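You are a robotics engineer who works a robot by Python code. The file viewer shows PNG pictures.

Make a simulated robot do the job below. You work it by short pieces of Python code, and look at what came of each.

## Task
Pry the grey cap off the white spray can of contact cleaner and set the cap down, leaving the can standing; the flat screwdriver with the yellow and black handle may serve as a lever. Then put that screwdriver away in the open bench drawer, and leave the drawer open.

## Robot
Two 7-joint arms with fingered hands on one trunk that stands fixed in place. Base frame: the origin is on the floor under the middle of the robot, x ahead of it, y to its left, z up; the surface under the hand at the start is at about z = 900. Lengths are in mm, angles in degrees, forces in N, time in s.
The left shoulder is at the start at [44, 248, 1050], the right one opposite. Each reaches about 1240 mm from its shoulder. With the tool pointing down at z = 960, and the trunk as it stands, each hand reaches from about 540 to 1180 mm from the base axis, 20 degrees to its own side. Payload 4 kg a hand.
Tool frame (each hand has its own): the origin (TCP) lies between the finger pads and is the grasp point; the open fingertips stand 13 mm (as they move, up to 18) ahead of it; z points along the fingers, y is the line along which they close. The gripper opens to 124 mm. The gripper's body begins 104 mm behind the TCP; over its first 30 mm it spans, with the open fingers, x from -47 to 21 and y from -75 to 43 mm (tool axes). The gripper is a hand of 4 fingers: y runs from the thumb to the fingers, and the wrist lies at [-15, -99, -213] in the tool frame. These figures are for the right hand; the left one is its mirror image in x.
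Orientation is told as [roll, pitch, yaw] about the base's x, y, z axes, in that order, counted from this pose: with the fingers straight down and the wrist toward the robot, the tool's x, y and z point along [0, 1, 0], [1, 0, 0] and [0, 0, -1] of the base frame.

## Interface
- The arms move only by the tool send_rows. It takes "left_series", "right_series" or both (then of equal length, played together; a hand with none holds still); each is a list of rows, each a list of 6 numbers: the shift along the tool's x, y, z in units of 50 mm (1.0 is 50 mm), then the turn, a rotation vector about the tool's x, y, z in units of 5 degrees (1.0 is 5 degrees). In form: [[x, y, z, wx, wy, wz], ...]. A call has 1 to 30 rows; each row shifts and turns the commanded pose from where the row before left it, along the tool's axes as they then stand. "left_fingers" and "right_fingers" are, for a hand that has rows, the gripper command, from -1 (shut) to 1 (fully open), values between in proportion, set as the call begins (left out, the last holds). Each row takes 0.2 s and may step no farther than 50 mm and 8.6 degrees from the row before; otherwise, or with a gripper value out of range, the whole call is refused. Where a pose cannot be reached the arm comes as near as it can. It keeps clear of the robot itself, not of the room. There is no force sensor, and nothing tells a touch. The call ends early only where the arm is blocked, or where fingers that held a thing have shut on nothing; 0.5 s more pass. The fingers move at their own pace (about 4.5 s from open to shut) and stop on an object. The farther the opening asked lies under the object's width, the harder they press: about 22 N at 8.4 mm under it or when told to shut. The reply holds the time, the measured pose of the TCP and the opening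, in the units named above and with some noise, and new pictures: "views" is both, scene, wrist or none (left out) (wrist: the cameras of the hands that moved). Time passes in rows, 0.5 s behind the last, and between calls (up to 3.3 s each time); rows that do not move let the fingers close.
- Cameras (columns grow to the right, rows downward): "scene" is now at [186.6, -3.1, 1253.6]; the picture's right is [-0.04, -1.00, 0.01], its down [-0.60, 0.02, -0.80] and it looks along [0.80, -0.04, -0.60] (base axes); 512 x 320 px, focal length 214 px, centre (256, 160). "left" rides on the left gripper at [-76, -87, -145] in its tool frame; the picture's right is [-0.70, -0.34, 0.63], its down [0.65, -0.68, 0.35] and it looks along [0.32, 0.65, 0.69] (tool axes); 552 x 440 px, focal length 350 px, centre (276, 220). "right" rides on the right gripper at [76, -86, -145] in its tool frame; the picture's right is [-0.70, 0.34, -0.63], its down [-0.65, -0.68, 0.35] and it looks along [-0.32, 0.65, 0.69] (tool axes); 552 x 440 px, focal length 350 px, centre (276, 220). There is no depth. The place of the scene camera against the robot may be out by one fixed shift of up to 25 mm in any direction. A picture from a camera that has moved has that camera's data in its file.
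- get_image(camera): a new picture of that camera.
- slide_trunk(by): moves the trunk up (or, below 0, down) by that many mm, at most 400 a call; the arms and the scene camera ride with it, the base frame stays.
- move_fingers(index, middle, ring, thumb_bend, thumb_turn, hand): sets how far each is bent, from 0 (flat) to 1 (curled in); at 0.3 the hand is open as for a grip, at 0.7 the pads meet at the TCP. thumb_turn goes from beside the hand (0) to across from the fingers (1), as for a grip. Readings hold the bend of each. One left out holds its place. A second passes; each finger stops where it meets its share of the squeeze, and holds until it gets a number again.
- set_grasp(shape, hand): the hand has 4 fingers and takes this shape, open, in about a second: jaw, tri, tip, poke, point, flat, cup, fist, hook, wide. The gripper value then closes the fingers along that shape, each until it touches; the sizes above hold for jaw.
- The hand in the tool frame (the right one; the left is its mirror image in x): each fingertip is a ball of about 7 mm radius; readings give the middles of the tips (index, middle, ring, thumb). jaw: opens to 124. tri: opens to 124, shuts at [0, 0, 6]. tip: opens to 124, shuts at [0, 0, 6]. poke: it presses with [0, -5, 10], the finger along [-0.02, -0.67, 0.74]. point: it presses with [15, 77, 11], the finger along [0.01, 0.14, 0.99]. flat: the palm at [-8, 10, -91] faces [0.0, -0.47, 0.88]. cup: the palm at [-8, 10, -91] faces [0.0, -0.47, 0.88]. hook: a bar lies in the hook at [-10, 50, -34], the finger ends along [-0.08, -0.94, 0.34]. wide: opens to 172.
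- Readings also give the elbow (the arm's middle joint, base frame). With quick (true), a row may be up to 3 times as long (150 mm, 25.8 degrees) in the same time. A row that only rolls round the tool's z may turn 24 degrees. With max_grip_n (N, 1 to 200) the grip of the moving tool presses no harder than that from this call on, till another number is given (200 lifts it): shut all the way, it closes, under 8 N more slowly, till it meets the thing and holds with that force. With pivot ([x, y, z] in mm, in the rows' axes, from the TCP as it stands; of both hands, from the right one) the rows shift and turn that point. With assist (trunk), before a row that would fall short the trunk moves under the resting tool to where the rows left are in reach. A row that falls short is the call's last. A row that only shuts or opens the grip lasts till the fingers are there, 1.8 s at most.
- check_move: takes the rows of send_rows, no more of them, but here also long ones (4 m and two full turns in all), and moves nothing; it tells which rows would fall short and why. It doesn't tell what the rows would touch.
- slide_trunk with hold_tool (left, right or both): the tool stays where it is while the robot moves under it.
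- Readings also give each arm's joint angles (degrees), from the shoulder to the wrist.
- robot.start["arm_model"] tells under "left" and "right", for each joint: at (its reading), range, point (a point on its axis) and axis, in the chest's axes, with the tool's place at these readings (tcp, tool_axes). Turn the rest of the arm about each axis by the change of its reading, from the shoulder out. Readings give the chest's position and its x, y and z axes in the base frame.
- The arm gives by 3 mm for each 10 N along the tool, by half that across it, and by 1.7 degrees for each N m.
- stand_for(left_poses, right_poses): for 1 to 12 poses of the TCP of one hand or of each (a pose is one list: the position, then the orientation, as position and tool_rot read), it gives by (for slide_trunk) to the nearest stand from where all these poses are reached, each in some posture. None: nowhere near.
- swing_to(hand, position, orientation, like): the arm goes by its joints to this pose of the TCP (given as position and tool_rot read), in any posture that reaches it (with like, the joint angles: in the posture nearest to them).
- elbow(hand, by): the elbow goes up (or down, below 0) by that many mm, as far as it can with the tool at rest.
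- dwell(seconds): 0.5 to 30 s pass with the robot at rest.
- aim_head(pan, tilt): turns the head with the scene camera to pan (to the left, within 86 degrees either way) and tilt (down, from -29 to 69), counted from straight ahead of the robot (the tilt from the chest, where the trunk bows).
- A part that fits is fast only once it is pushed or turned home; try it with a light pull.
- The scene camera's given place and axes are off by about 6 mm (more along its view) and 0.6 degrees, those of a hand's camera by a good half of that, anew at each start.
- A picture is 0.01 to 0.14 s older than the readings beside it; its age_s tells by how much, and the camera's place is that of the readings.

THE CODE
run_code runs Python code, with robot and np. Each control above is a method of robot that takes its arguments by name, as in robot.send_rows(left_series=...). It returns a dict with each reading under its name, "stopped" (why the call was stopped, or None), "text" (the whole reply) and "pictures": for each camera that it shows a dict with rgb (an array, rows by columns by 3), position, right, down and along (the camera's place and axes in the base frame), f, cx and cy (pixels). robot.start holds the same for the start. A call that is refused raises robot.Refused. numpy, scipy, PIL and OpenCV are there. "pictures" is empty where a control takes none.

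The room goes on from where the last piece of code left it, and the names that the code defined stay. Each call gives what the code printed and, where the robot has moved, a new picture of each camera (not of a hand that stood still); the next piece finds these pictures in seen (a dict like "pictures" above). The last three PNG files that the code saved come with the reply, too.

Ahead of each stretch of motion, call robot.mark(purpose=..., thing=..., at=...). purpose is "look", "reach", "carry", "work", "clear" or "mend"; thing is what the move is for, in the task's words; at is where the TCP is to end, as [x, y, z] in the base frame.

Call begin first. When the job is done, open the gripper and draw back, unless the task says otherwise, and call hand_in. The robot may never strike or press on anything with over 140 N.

Request:
begin()

```text
The code runs in /workdir/runs/start0.
clock: 0.0
left_position: [647.0, 416.5, 1178.0]
left_tool_rot: [-0.1, 0.1, 0.0]
left_gripper_width: 123.7
left_shape: jaw
left_bend: [0.3, 0.3, 0.3, 0.3, 0.98]
left_fingertips: [[-8.0, 69.0, 5.3], [9.4, 68.6, 4.3], [25.2, 69.8, -0.3], [0.0, -69.3, 0.4]]
left_joint angles: [87.3, 54.2, -27.2, 110.3, 69.6, -115.6, 36.0]
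left_elbow: [362.2, 659.8, 1014.8]
right_position: [717.9, -130.1, 1206.2]
right_tool_rot: [0.0, 0.1, 0.0]
right_gripper_width: 123.6
right_shape: jaw
right_bend: [0.3, 0.3, 0.3, 0.3, 0.98]
right_fingertips: [[8.0, 67.8, 5.5], [-9.4, 69.4, 4.9], [-25.1, 70.4, 0.2], [0.4, -69.3, 0.6]]
right_joint angles: [105.2, 32.0, -51.9, 101.9, 66.2, -113.1, 56.1]
right_elbow: [496.3, -497.2, 1117.7]
trunk travel left (down, up): [-214.0, 264.0]
chest position: [10.5, 0.8, 1054.5]
chest axes: [[0.9852, -0.0005, -0.1716], [0.0002, 1.0, -0.0016], [0.1716, 0.0016, 0.9852]]
head pan, tilt: [-2.5, 26.8]
at 0 s; pictures: scene, right, left
```

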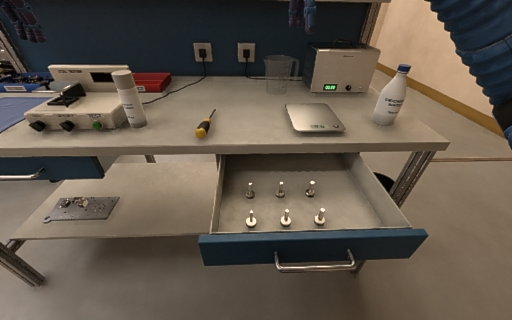

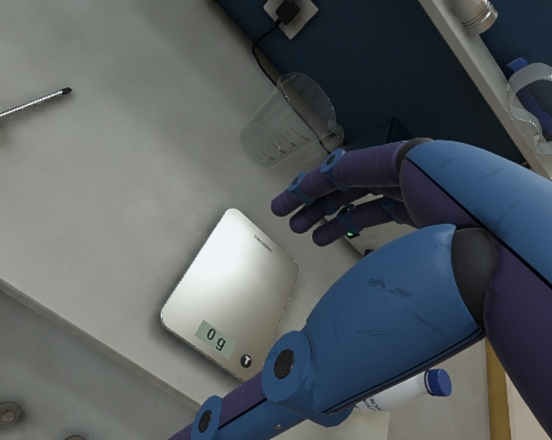

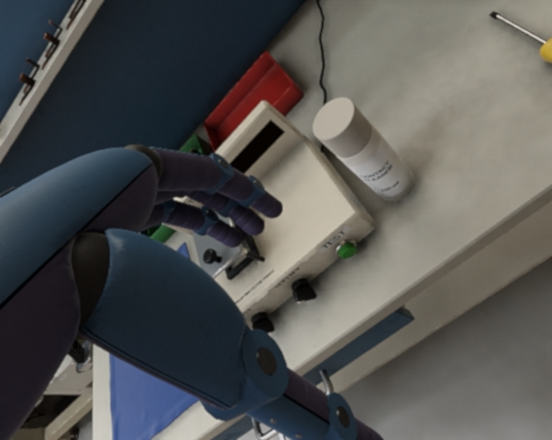

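```python
from PIL import Image
import cv2, json
s=robot.start
print(s.keys())
print(s['text'])
print(s['arm_model'])
P=s['pictures']
for k,p in P.items():
    print(k,{a:b for a,b in p.items() if a!='rgb'})
def up(p,name,box=None,k=3):
    im=Image.fromarray(np.asarray(p['rgb']).astype('uint8'))
    if box: im=im.crop(box)
    im=im.resize((int(im.width*k),int(im.height*k)),Image.BICUBIC); im.save(name)
up(P['scene'],'a.png',k=3)
up(P['left'],'b.png',(270,60,450,240),5)
up(P['scene'],'c.png',(90,55,240,160),7)
```

```text
dict_keys(['stopped', 'text', 'clock', 'left_position', 'left_tool_rot', 'left_gripper_width', 'left_shape', 'left_bend', 'left_fingertips', 'left_joint angles', 'left_elbow', 'right_position', 'right_tool_rot', 'right_gripper_width', 'right_shape', 'right_bend', 'right_fingertips', 'right_joint angles', 'right_elbow', 'trunk travel left (down, up)', 'chest position', 'chest axes', 'head pan, tilt', 'pictures', 'arm_model'])
clock: 0.0
left_position: [647.0, 416.5, 1178.0]
left_tool_rot: [-0.1, 0.1, 0.0]
left_gripper_width: 123.7
left_shape: jaw
left_bend: [0.3, 0.3, 0.3, 0.3, 0.98]
left_fingertips: [[-8.0, 69.0, 5.3], [9.4, 68.6, 4.3], [25.2, 69.8, -0.3], [0.0, -69.3, 0.4]]
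left_joint angles: [87.3, 54.2, -27.2, 110.3, 69.6, -115.6, 36.0]
left_elbow: [362.2, 659.8, 1014.8]
right_position: [717.9, -130.1, 1206.2]
right_tool_rot: [0.0, 0.1, 0.0]
right_gripper_width: 123.6
right_shape: jaw
right_bend: [0.3, 0.3, 0.3, 0.3, 0.98]
right_fingertips: [[8.0, 67.8, 5.5], [-9.4, 69.4, 4.9], [-25.1, 70.4, 0.2], [0.4, -69.3, 0.6]]
right_joint angles: [105.2, 32.0, -51.9, 101.9, 66.2, -113.1, 56.1]
right_elbow: [496.3, -497.2, 1117.7]
trunk travel left (down, up): [-214.0, 264.0]
chest position: [10.5, 0.8, 1054.5]
chest axes: [[0.9852, -0.0005, -0.1716], [0.0002, 1.0, -0.0016], [0.1716, 0.0016, 0.9852]]
head pan, tilt: [-2.5, 26.8]
{'left': {'at': [87.29, 54.24, -27.16, 110.26, 69.56, -115.56, 36.03], 'range': [[-66.0, 170.0], [-23.0, 147.0], [-147.0, 147.0], [2.0, 144.0], [-164.0, 164.0], [-115.0, 115.0], [-172.0, 172.0]], 'point': [[33.7, 161.0, 1.5], [33.7, 246.4, 1.6], [124.7, 373.0, -2.0], [352.1, 658.6, 21.6], [404.9, 601.3, 158.9], [463.6, 427.5, 428.8], [503.9, 427.6, 391.4]], 'axis': [[0.0003, -1.0, -0.0016], [0.0417, -0.0016, 0.9991], [-0.5836, -0.8117, 0.0231], [0.7025, -0.519, -0.4869], [-0.1799, 0.5325, -0.8271], [-0.3998, -0.8078, -0.4331], [-0.7331, -0.0018, 0.6801]], 'slides': [False, False, False, False, False, False, False], 'tcp': [598.7, 413.0, 236.4], 'tool_axes': [[-0.0003, 1.0, 0.0023], [0.9843, -0.0001, 0.1762], [0.1762, 0.0023, -0.9843]]}, 'right': {'at': [105.22, 31.96, -51.94, 101.91, 66.17, -113.07, 56.1], 'range': [[-66.0, 170.0], [-23.0, 147.0], [-147.0, 147.0], [2.0, 144.0], [-164.0, 164.0], [-115.0, 115.0], [-172.0, 172.0]], 'point': [[33.8, -164.5, 1.0], [33.8, -249.8, 0.8], [161.4, -332.4, 36.2], [467.6, -500.7, 144.5], [508.2, -397.6, 256.9], [528.5, -148.9, 467.4], [568.8, -148.8, 430.0]], 'axis': [[0.0003, -1.0, -0.0016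], [0.268, 0.0016, -0.9634], [0.8175, -0.5294, 0.2265], [-0.5252, -0.5243, 0.6703], [0.0623, 0.7618, 0.6447], [0.5642, -0.5598, 0.6069], [0.7331, 0.0014, -0.6802]], 'slides': [False, False, False, False, False, False, False], 'tcp': [663.6, -133.5, 275.0], 'tool_axes': [[0.0006, 1.0, 0.0027], [0.9844, -0.0011, 0.1761], [0.1761, 0.0025, -0.9844]]}}
scene {'position': array([ 186.6,   -3.1, 1253.6]), 'right': array([-0.0423, -0.9991,  0.009 ]), 'down': array([-0.5967,  0.0181, -0.8023]), 'along': array([ 0.8014, -0.0393, -0.5969]), 'f': 214.1, 'cx': 256.0, 'cy': 160.0, 'age_s': 0.042}
right {'position': array([ 634.2,  -52.4, 1350.9]), 'right': array([ 0.3378, -0.695 ,  0.6346]), 'down': array([-0.6818, -0.6456, -0.3441]), 'along': array([ 0.6488, -0.3164, -0.692 ]), 'f': 349.5, 'cx': 276.0, 'cy': 220.0, 'age_s': 0.049}
left {'position': array([ 561.9,  341.2, 1324.2]), 'right': array([-0.3381, -0.6965, -0.6328]), 'down': array([-0.6827,  0.6443, -0.3445]), 'along': array([ 0.6477,  0.3156, -0.6934]), 'f': 349.5, 'cx': 276.0, 'cy': 220.0, 'age_s': 0.05}
at 0 s; pictures: a.png, b.png, c.png
```

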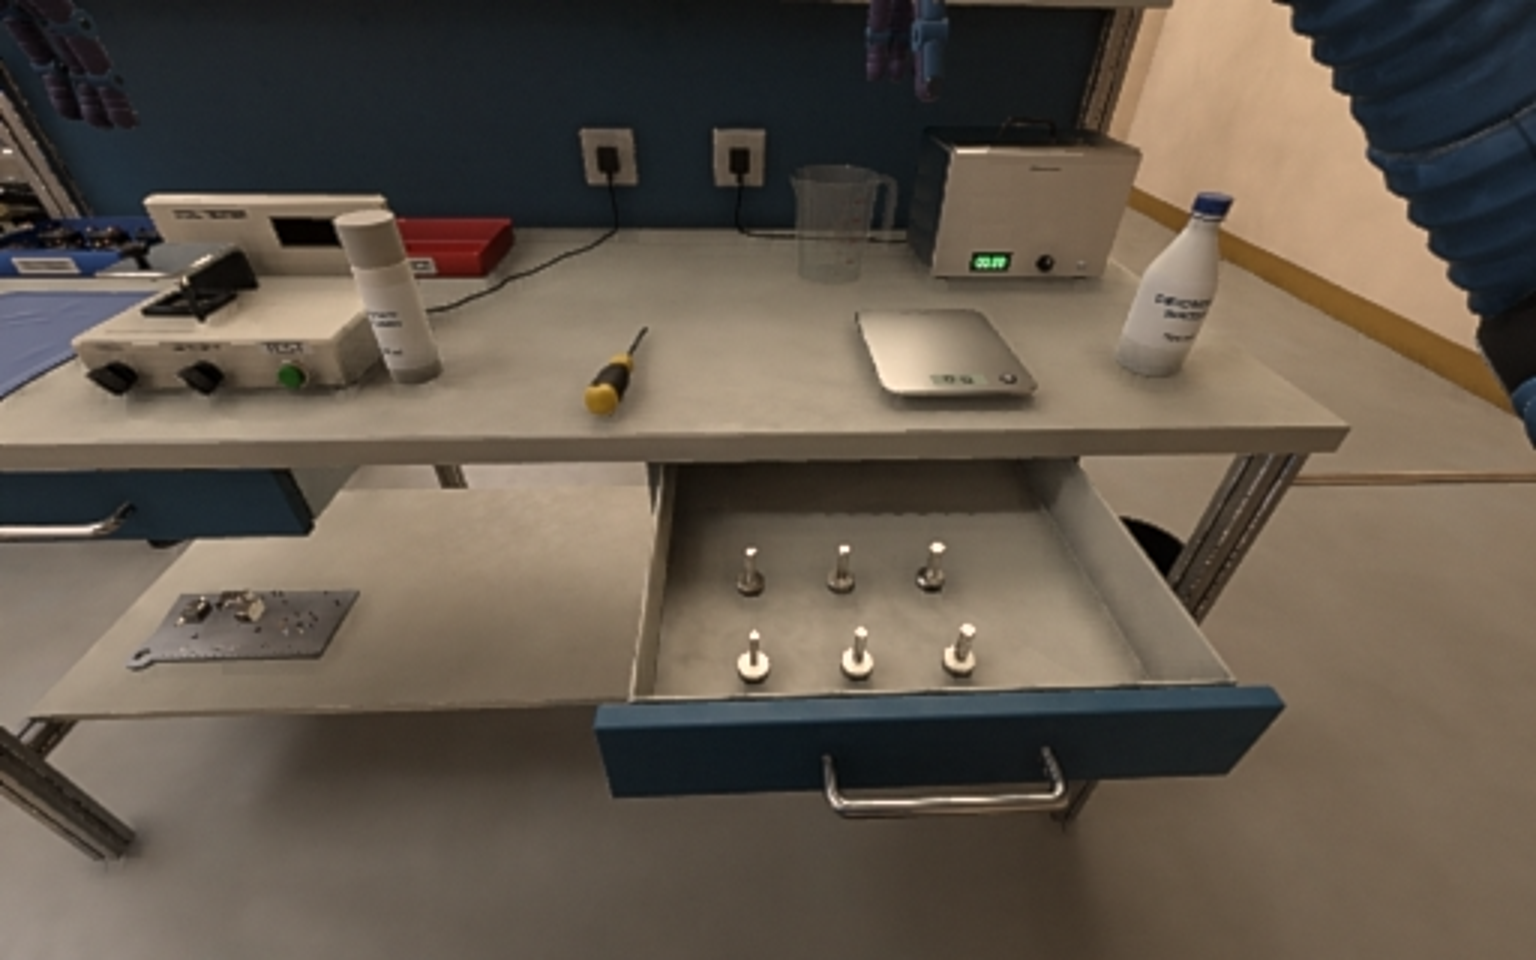

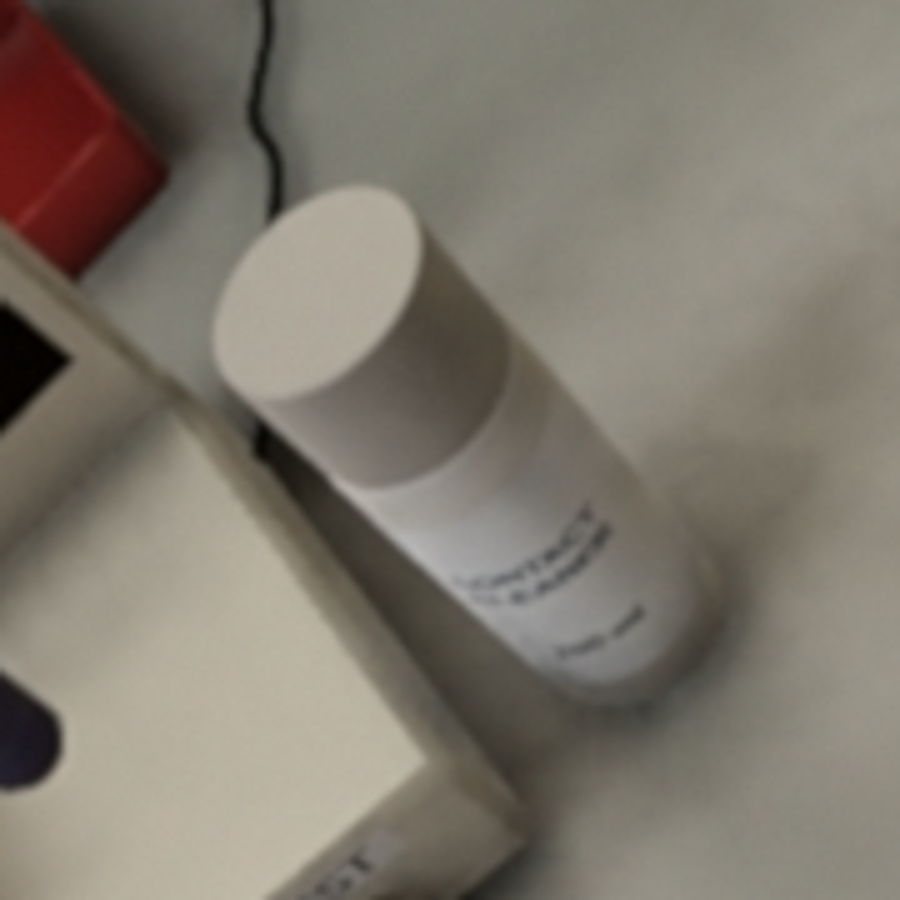

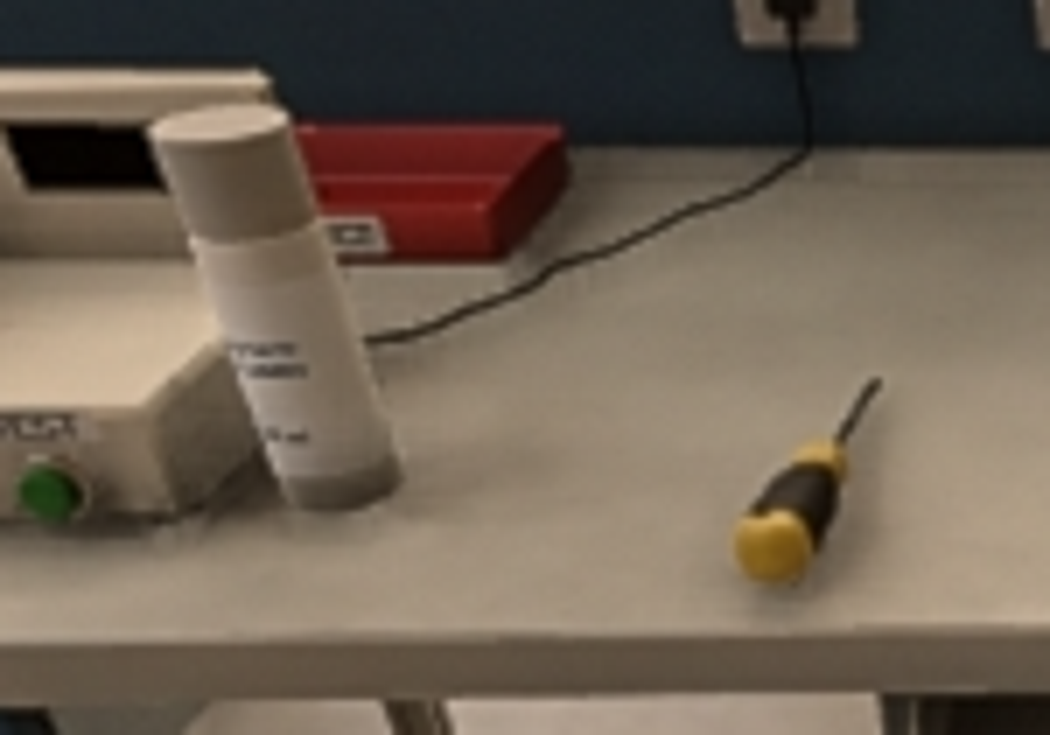

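```python
from scipy.spatial.transform import Rotation as Rot
np.set_printoptions(precision=1,suppress=True,linewidth=160)
def ray(p,u,v):
    d=np.array(p['along'])+np.array(p['right'])*(u-p['cx'])/p['f']+np.array(p['down'])*(v-p['cy'])/p['f']
    return np.array(p['position'],float),d/np.linalg.norm(d)
def onz(p,u,v,z):
    o,d=ray(p,u,v); return o+d*(z-o[2])/d[2]
def tri(*obs):
    A=np.zeros((3,3));b=np.zeros(3);R=[]
    for p,u,v in obs:
        o,d=ray(p,u,v);M=np.eye(3)-np.outer(d,d);A+=M;b+=M@o;R.append((M,o))
    x=np.linalg.solve(A,b)
    return x,[round(float(np.linalg.norm(M@(x-o))),1) for M,o in R]
def proj(p,X):
    d=np.asarray(X,float)-np.array(p['position']); z=d@np.array(p['along'])
    return np.stack([p['cx']+p['f']*(d@np.array(p['right']))/z,p['cy']+p['f']*(d@np.array(p['down']))/z],-1)
S,L,Rr=P['scene'],P['left'],P['right']
print('cap top',tri((L,333.6,118.6),(S,121.4,72.4)))
print('sd tip',tri((L,491,14),(S,215.5,109),(Rr,72,89.5)), tri((L,491,14),(Rr,72,89.5)))
print('green',tri((L,346,250),(S,97,125.3)))
print('scale btn',tri((Rr,246,360),(S,336,126.3)))
print('bottle top',tri((Rr,444,382),(S,404.5,66)))
for z in (900,):
  print('edge',onz(S,0,148.3,z),onz(S,449,142.7,z),onz(L,552,190,z),onz(L,400,297,z),onz(Rr,0,279,z),onz(Rr,190,396,z))
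  print('sd end',onz(S,200.3,133,z+14))
up(L,'a.png',(440,0,552,100),7)
up(Rr,'b.png',(0,50,140,150),7)
up(S,'c.png',(190,135,450,285),6)
```

```text
cap top (array([ 828.8,  345.6, 1089. ]), [0.5, 0.5])
sd tip (array([960.5, 109. , 916.5]), [6.1, 8.2, 8.1]) (array([969.1, 104.8, 903.1]), [3.0, 3.0])
green (array([789.5, 446.1, 948.5]), [3.8, 3.8])
scale btn (array([ 799.7, -295.3,  928.8]), [2.7, 2.7])
bottle top (array([ 861.8, -487.5, 1099. ]), [1.4, 1.4])
edge [741.4 720.8 900. ] [ 734.2 -638.4  900. ] [722.1 235.6 900. ] [723. 431. 900.] [730.4  -7.9 900. ] [ 732.3 -260.1  900. ]
sd end [791.8 145.8 914. ]
at 0 s; pictures: a.png, b.png, c.png
```

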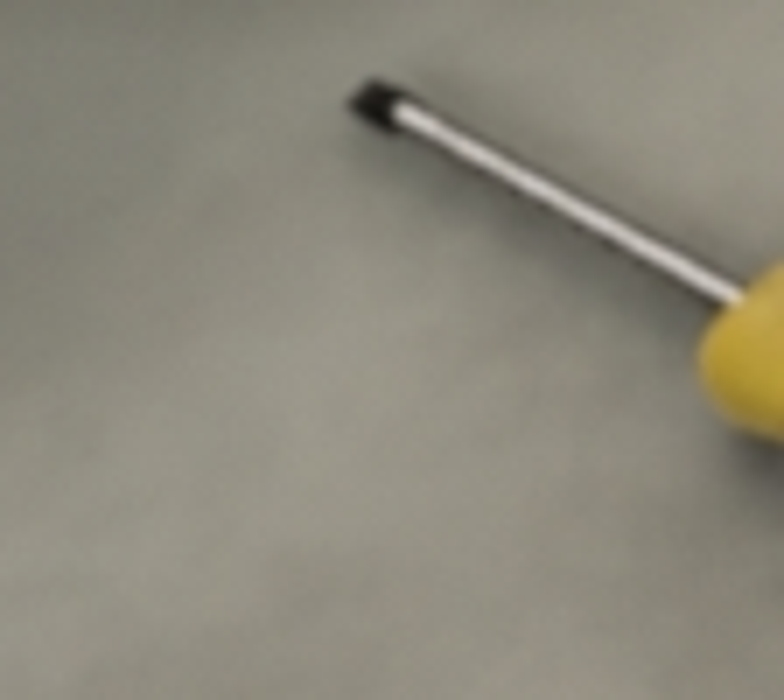

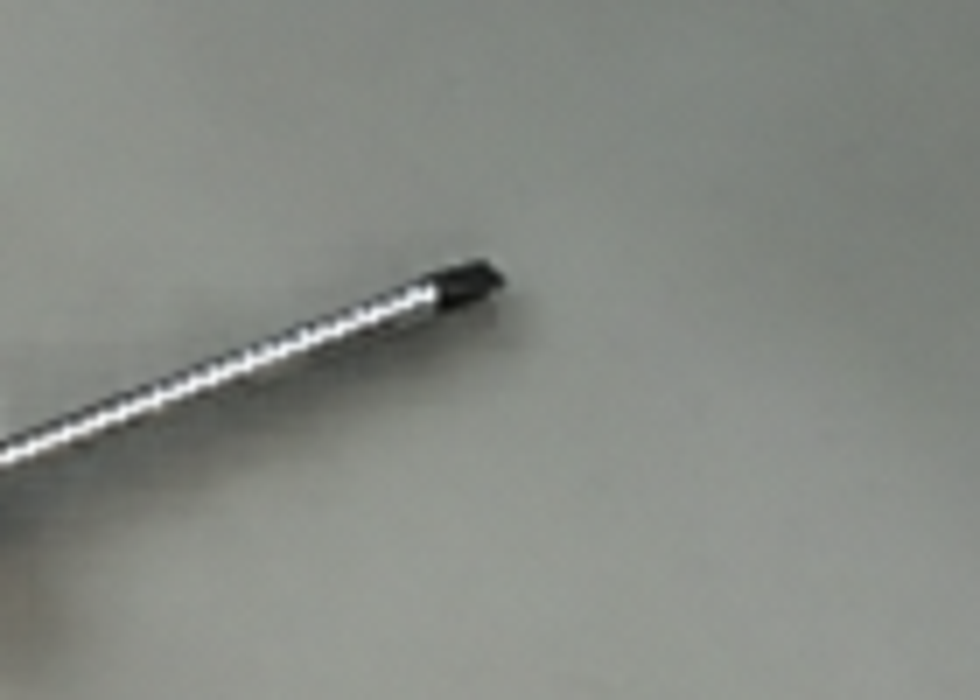

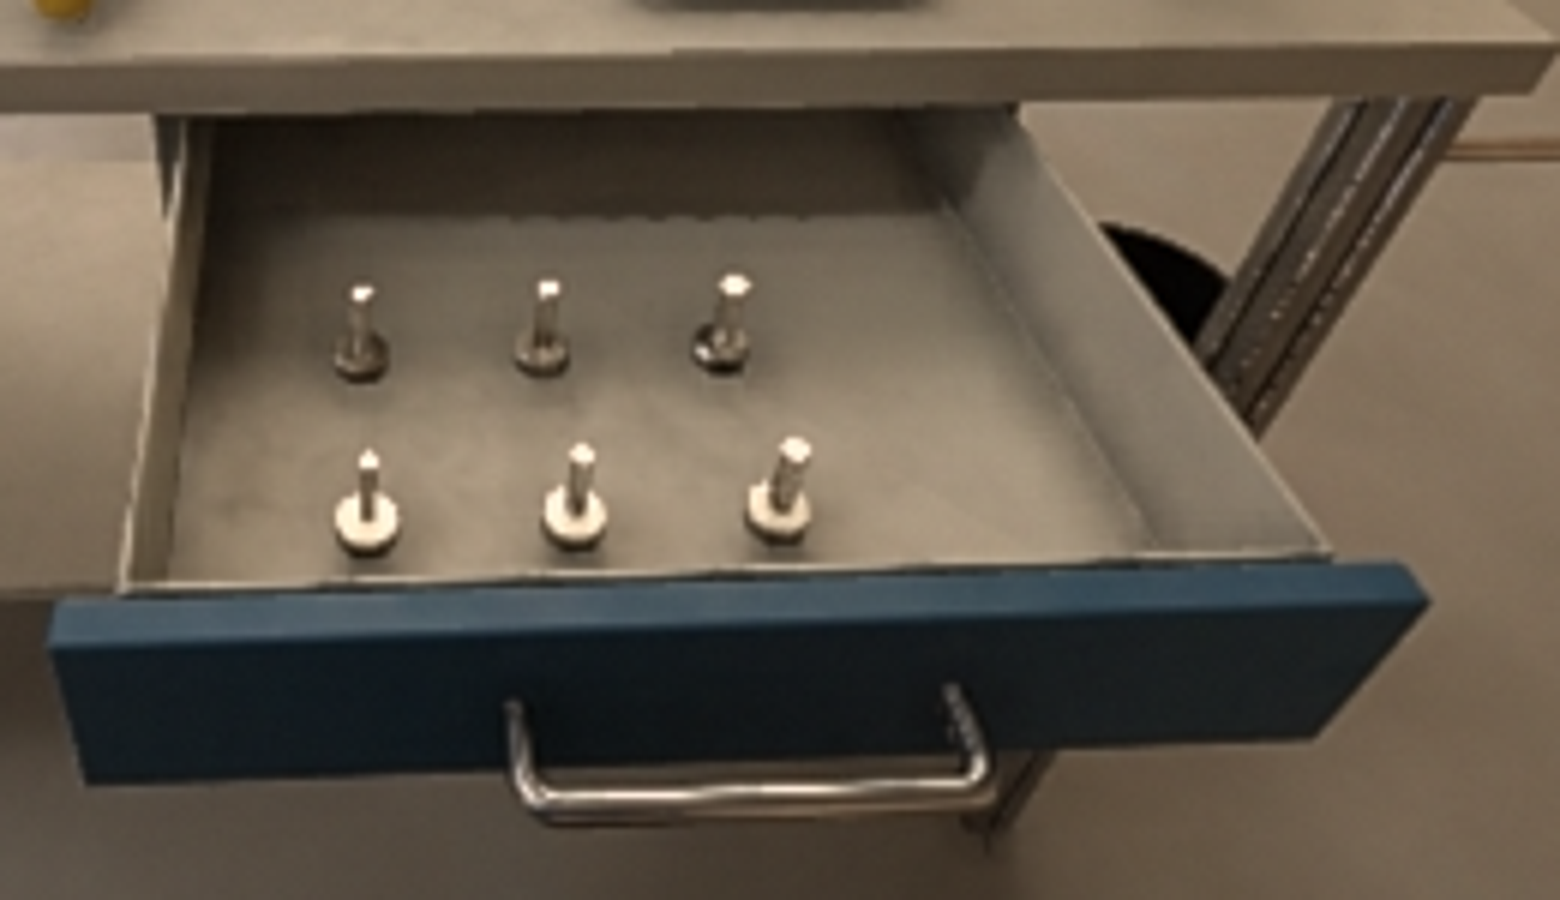

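```python
from scipy.optimize import least_squares
def circ(c,r,z,n=120):
    t=np.linspace(0,2*np.pi,n); return np.c_[c[0]+r*np.cos(t),c[1]+r*np.sin(t),np.full(n,z)]
def over(p,name,box,k,curves=(),pts=()):
    im=Image.fromarray(np.asarray(p['rgb']).astype('uint8')).crop(box)
    a=np.array(im.resize((int(im.width*k),int(im.height*k)),Image.BICUBIC))
    for c in curves:
        q=(proj(p,c)-np.array(box[:2]))*k
        cv2.polylines(a,[np.round(q).astype(np.int32)],False,(255,0,0),1)
    for x in pts:
        q=(proj(p,x)-np.array(box[:2]))*k
        cv2.circle(a,tuple(int(round(v)) for v in q),4,(0,255,0),1)
    Image.fromarray(a).save(name)
# left picture: cap top outline
top=np.array([(360,186),(410,210),(421,250),(400,310),(350,370),(280,400),(230,380),(215,335),(240,265),(300,205)])/5+[270,60]
W=np.array([onz(L,u,v,1089) for u,v in top])
f=least_squares(lambda q:np.hypot(W[:,0]-q[0],W[:,1]-q[1])-q[2],[829,345,26]);print(f.x,f.fun)
c=f.x[:2];r=f.x[2]
cur=[circ(c,r,z) for z in (1089,1045,900)]
over(L,'a.png',(270,60,450,240),5,cur)
over(S,'b.png',(90,55,170,140),10,cur)
print('tester top front right',tri((L,270+427/5,60+762/5),(S,90+147/7,55+408/7)))
print('tester bottom front right',tri((L,270+525/5,60+835/5),(S,90+172/7,55+512/7)))
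print('tester top back right',tri((L,270+175/5,60+400/5),(L,270+175/5,60+400/5),(S,124,92)), onz(L,305,140,975))
print('panel top right',tri((L,264,101),(S,90+265/7,55+72/7)))
R0=np.array([[0,1,0],[1,0,0],[0,0,-1]],float).T
def R_of(rot): return Rot.from_euler('xyz',rot,degrees=True).as_matrix()@R0
def rot_of(R): return Rot.from_matrix(R@R0.T).as_euler('xyz',degrees=True)
def Rax(ax,deg): 
    ax=np.array(ax,float); return Rot.from_rotvec(ax/np.linalg.norm(ax)*np.radians(deg)).as_matrix()
```

```text
[829.4 346.4  23. ] [ 0.2 -0.1 -0.  -0.5  0.3  0.5 -0.2 -0.2 -0.3  0.3]
tester top front right (array([803.7, 401.9, 979.6]), [1.8, 1.8])
tester bottom front right (array([796.4, 402.2, 935.2]), [4.4, 4.4])
tester top back right (array([ 918.1,  396.2, 1012. ]), [5.9, 5.9, 11.9]) [968.1 399.  975. ]
panel top right (array([ 967.9,  393.9, 1074.4]), [2.9, 2.9])
at 0 s; pictures: a.png, b.png
```

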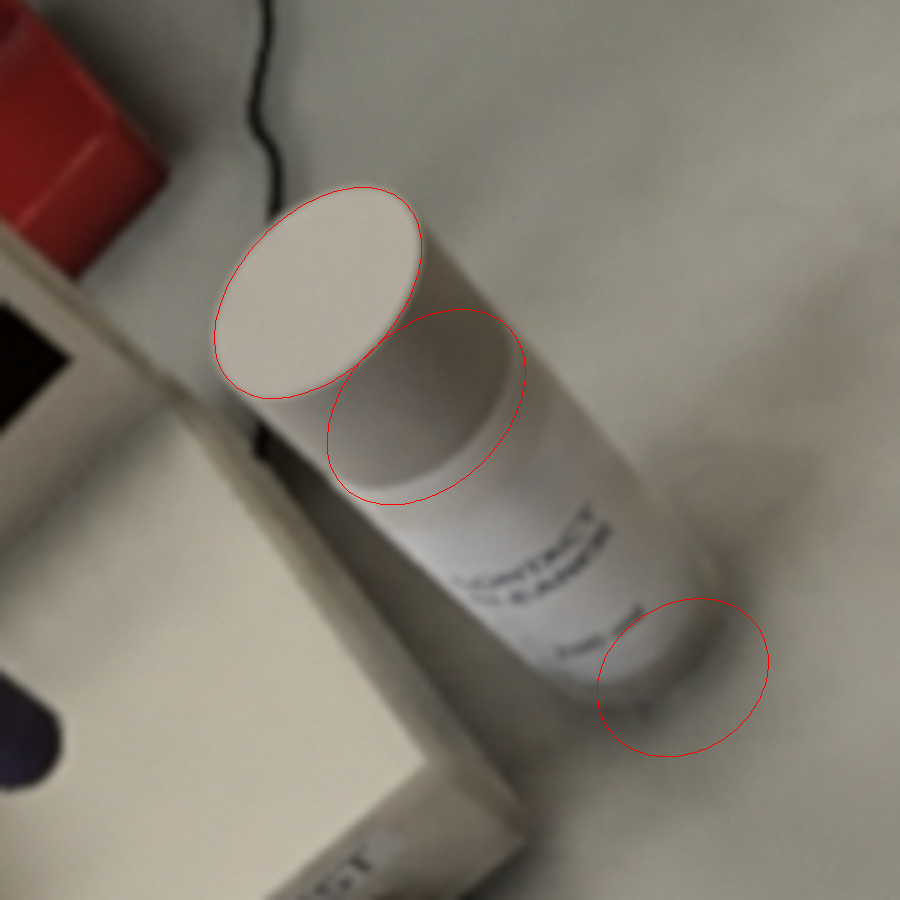

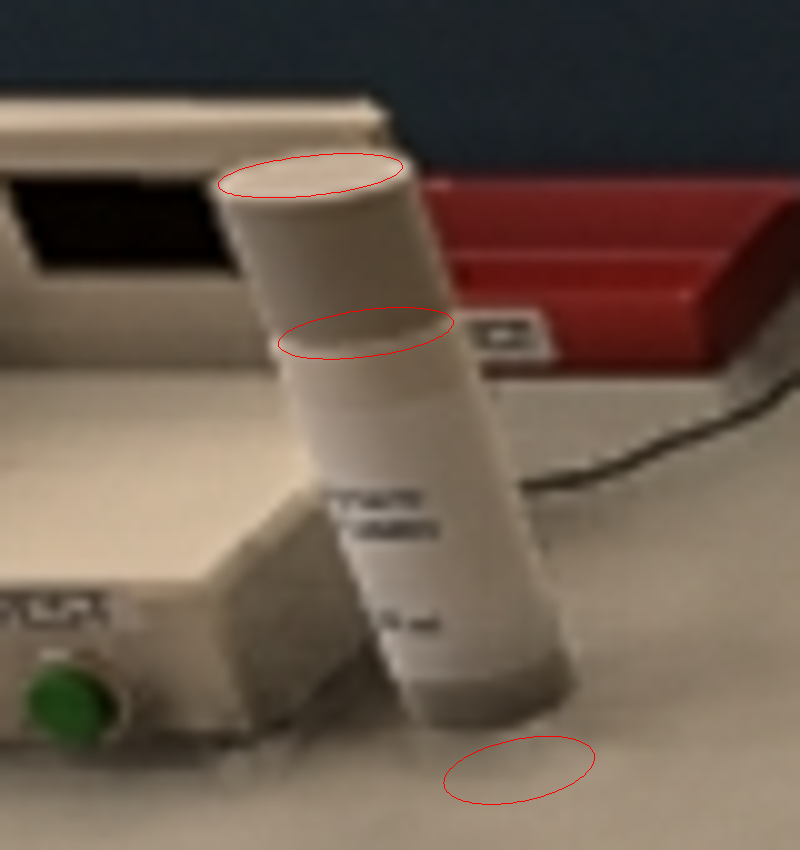

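```python
def tips(r,h):
    return np.array(r[h+'_position'])+np.array(r[h+'_fingertips'])@R_of(r[h+'_tool_rot']).T
over(S,'a.png',(230,0,430,140),7,pts=list(tips(s,'right')))
over(Rr,'b.png',(0,0,552,440),2.5,pts=list(tips(s,'right')))
over(S,'c.png',(0,0,180,140),7,pts=list(tips(s,'left')))
print(proj(L,tips(s,'left')),proj(Rr,tips(s,'right')))
```

```text
[[271.3 205.1]
 [252.3 222.3]
 [231.2 234. ]
 [366.  447.4]] [[282.6 209.8]
 [302.1 225.1]
 [323.2 236.8]
 [188.7 454.4]]
at 0 s; pictures: a.png, b.png, c.png
```

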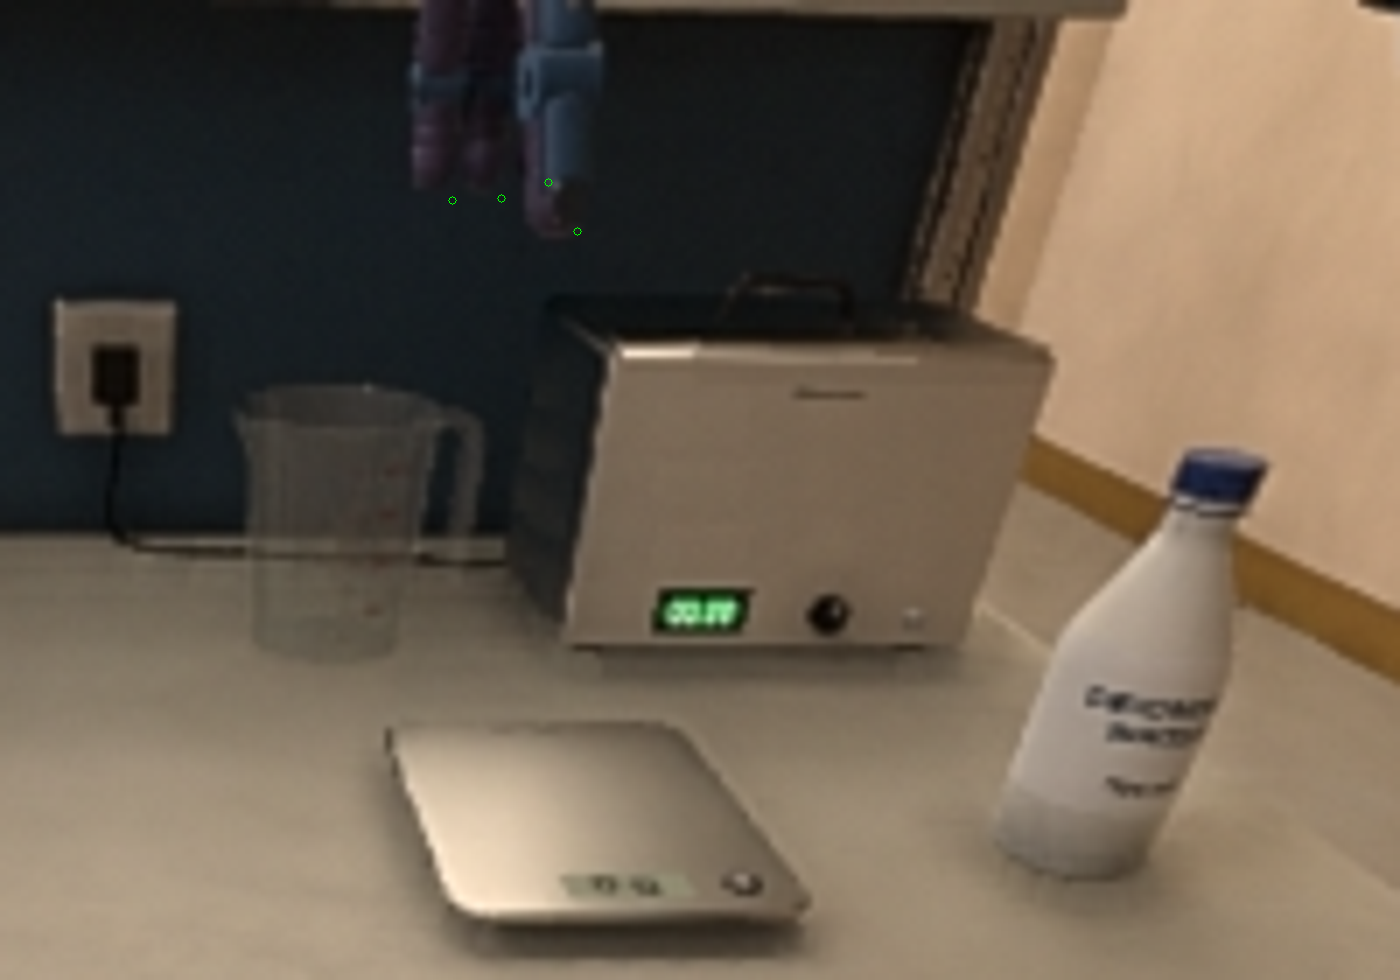

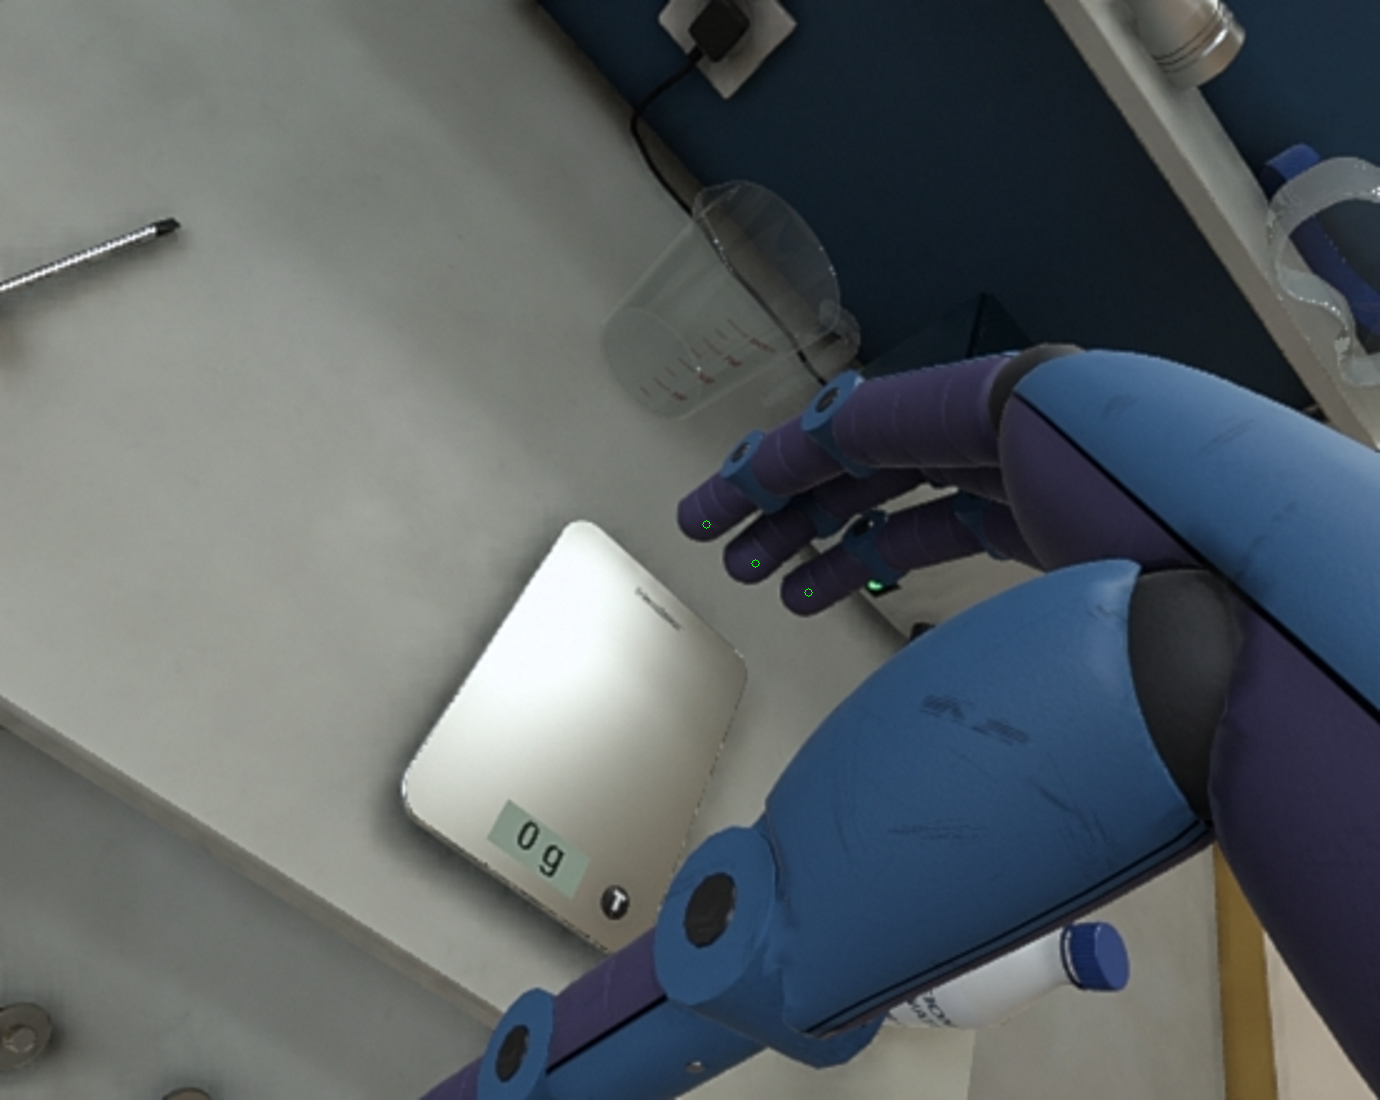

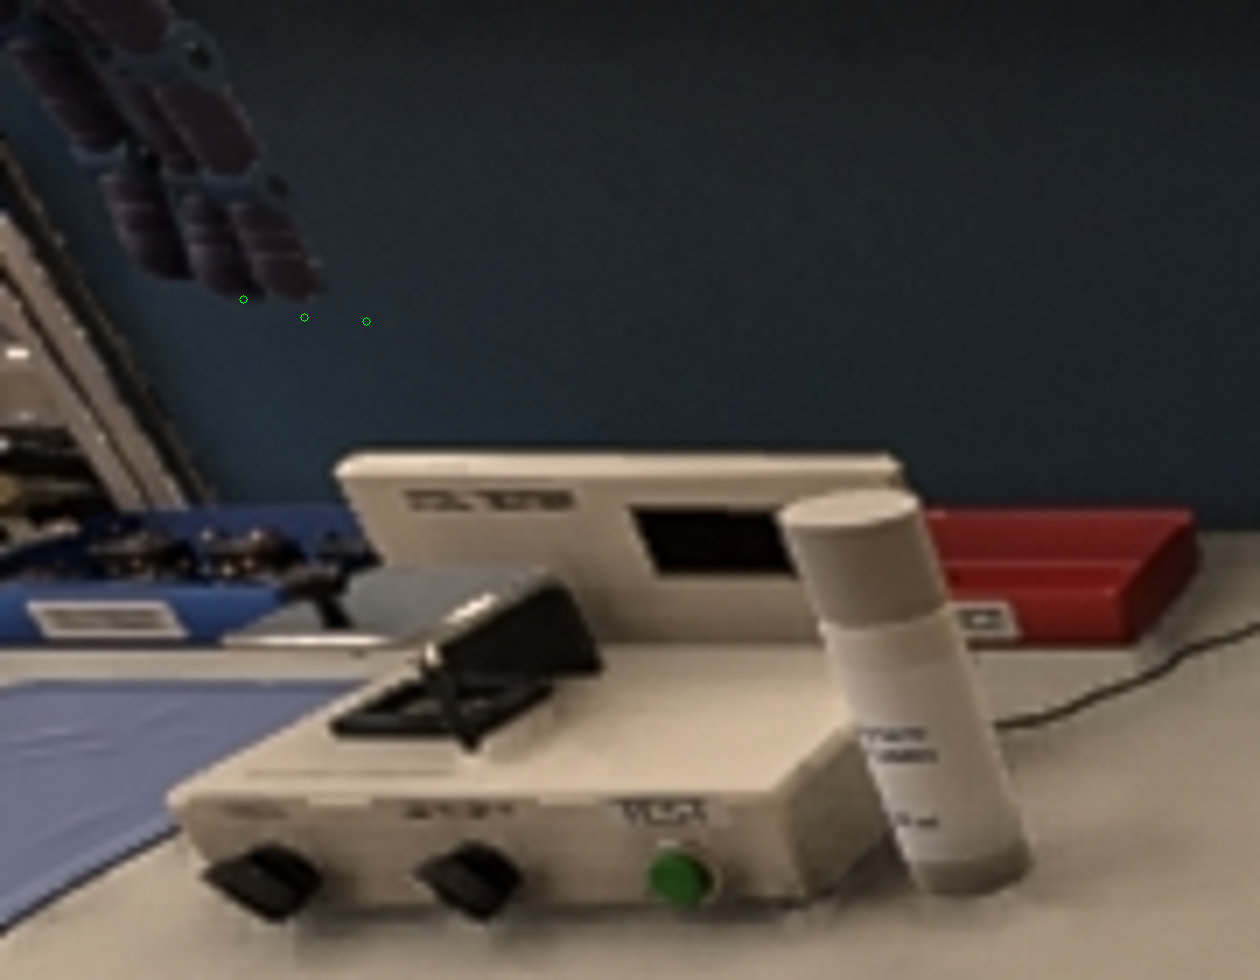

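```python
def corr(p,q):
    B=np.c_[p['right'],p['down'],p['along']]
    B2=B@Rot.from_rotvec(np.radians(q[3:6])).as_matrix()
    o=dict(p); o['position']=np.array(p['position'])+B@q[:3]; o['right'],o['down'],o['along']=B2.T
    return o
tl,tr=tips(s,'left'),tips(s,'right')
# known points: (camname,pic,X,uv,sigma)
KN=[('scene',S,tl[0],(297/7,277/7),.7),('scene',S,tl[1],(235/7,274/7),.7),('scene',S,tl[2],(165/7,257/7),.7),
    ('scene',S,tr[0],(230+432/7,171/7),.7),('scene',S,tr[1],(230+483/7,171/7),.7),('scene',S,tr[3],(230+555/7,212/7),1.5),
    ('right',Rr,tr[0],(702/2.5,517/2.5),1.2),('right',Rr,tr[1],(749/2.5,559/2.5),1.2),('right',Rr,tr[2],(804/2.5,592/2.5),1.2),
    ('left',L,tl[0],(272.5,208),1.5),('left',L,tl[1],(254.5,225.5),1.5),('left',L,tl[2],(233,237.5),1.5)]
LM={'tip':[('left',L,(491.4,13.1)),('right',Rr,(71,88.9)),('scene',S,(215.4,109.3))],
    'cap':[('left',L,(333.6,118.6)),('scene',S,(121.4,72.6))],
    'green':[('left',L,(346,251)),('scene',S,(96.5,125.7))],
    'tfr':[('left',L,(355.4,212.4)),('scene',S,(111,113.3))],
    'panel':[('left',L,(264,101)),('scene',S,(127.3,66))],
    'btn':[('right',Rr,(246.2,361)),('scene',S,(336,126.1))],
    'bottle':[('right',Rr,(444.5,382.5)),('scene',S,(405.2,65.7))],
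    'sock':[('right',Rr,(290.6,39)),('scene',S,(254.4,62.1))],
    'sock2':[('right',Rr,(318.5,9.5)),('scene',S,(255.2,43))],
    'logo':[('right',Rr,(263.5,243.5)),('scene',S,(307,104.4))],
    'zero':[('right',Rr,(211.4,334.4)),('scene',S,(316.3,126.3))],
    'us':[('right',Rr,(393.6,117.6)),('scene',S,(308.5,42.7))],
}
EDGE=[('scene',S,(0,148.3)),('scene',S,(449,142.4)),('scene',S,(200,145.4)),('left',L,(552,190)),('left',L,(400,297)),('right',Rr,(0,278.5)),('right',Rr,(190,398))]
def bundle(KN,LM,EDGE,extra=None,x_extra=()):
    names=list(LM)
    X0=[tri(*[(p,*uv) for _,p,uv in LM[n]])[0] for n in names]
    x0=np.r_[np.zeros(18),727,0,900,np.ravel(X0),x_extra]
    ix={'scene':0,'left':6,'right':12}
    def res(x):
        q={k:x[i:i+6] for k,i in ix.items()}
        r=list(q['scene']/[14,14,16,.5,.5,.5])+list(q['left']/[2.5,2.5,4,.3,.3,.3])+list(q['right']/[2.5,2.5,4,.3,.3,.3])
        for k,p,X,uv,sg in KN: r+=list((proj(corr(p,q[k]),X)-uv)/sg)
        for i,n in enumerate(names):
            for k,p,uv in LM[n]: r+=list((proj(corr(p,q[k]),x[21+3*i:24+3*i])-uv)/(.6 if k=='scene' else 1))
        for k,p,uv in EDGE:
            w=onz(corr(p,q[k]),*uv,x[20]); r.append((w[0]-x[18]-x[19]*w[1]/1000)/2.5)
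        r.append((x[20]-900)/5)
        if extra: r+=list(extra(q,x[20],x[21+3*len(names):]))
        return np.array(r)
    f=least_squares(res,x0,loss='soft_l1')
    x=f.x
    return {k:x[i:i+6] for k,i in ix.items()},x[18:21],{n:x[21+3*i:24+3*i] for i,n in enumerate(names)},x[21+3*len(names):],f
Q,edge,X,_,f=bundle(KN,LM,EDGE)
print(Q,edge);print(X);print(f.fun)
Sc,Lc,Rc=corr(S,Q['scene']),corr(L,Q['left']),corr(Rr,Q['right'])
zt=X['cap'][2]
W=np.array([onz(Lc,u,v,zt) for u,v in top])
f=least_squares(lambda q:np.hypot(W[:,0]-q[0],W[:,1]-q[1])-q[2],[829,345,26]);print(f.x)
c=f.x[:2];r=f.x[2]
cur=[circ(c,r,z) for z in (zt,zt-40,edge[2])]
over(Lc,'a.png',(270,60,450,240),5,cur)
over(Sc,'b.png',(90,55,170,140),10,cur)
over(Lc,'c.png',(190,160,310,280),7,pts=list(tl))
```

```text
{'scene': array([ 6.2, -0.7,  7.2, -0.5,  0.5, -0.3]), 'left': array([-0.5, -1.7, -0. ,  0.1, -0.2, -0.2]), 'right': array([ 1.6,  0.9,  1.2, -0. , -0.1,  0. ])} [729.3  -6.9 899.5]
{'tip': array([969.2, 104.2, 906.6]), 'cap': array([ 853.7,  345.9, 1070.8]), 'green': array([808.9, 451.3, 925. ]), 'tfr': array([825. , 404.3, 957.7]), 'panel': array([1007.7,  400.9, 1051.4]), 'btn': array([ 801.1, -304. ,  922.6]), 'bottle': array([ 866.7, -500.2, 1093.7]), 'sock': array([1408.4,  -62.2,  978.5]), 'sock2': array([1384.3,  -62.6, 1072.1]), 'logo': array([ 976.2, -248.4,  923.4]), 'zero': array([ 803.6, -239.9,  920.9]), 'us': array([1301.5, -305.3, 1088.2])}
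[ 0.4 -0.   0.4 -1.   0.9 -0.7 -0.2 -0.7 -0.   0.3 -0.6 -0.6  0.6  0.4  0.3 -0.1 -0.3  0.  -0.2  0.3 -0.7 -0.   0.8 -0.4 -0.   0.6 -0.2  0.2  0.  -0.8 -0.1
  1.1  0.7 -0.   0.  -1.2  0.5  0.3 -0.2 -0.  -0.  -0.3 -0.2 -0.2 -0.2  0.1  0.1  0.2 -0.  -0.1 -0.1  0.1 -0.1  0.6  0.6 -0.5  0.  -0.2 -0.2  0.2 -0.  -0.1
 -0.1  0.1 -0.1 -0.1  0.2 -0.1 -0.4 -0.1  0.4 -0.3 -0.1 -0.1  0.3  0.   0.1  0.1 -0.1 -0.   0.3  0.2 -0.5  0.1 -0.1 -0.1  0.2 -0.   0.3  0.2 -0.6  0.1 -0.2
 -0.2  0.4 -0.6  0.2  0.6 -0.2 -0.1]
[854.9 346.5  25. ]
at 0 s; pictures: a.png, b.png, c.png
```

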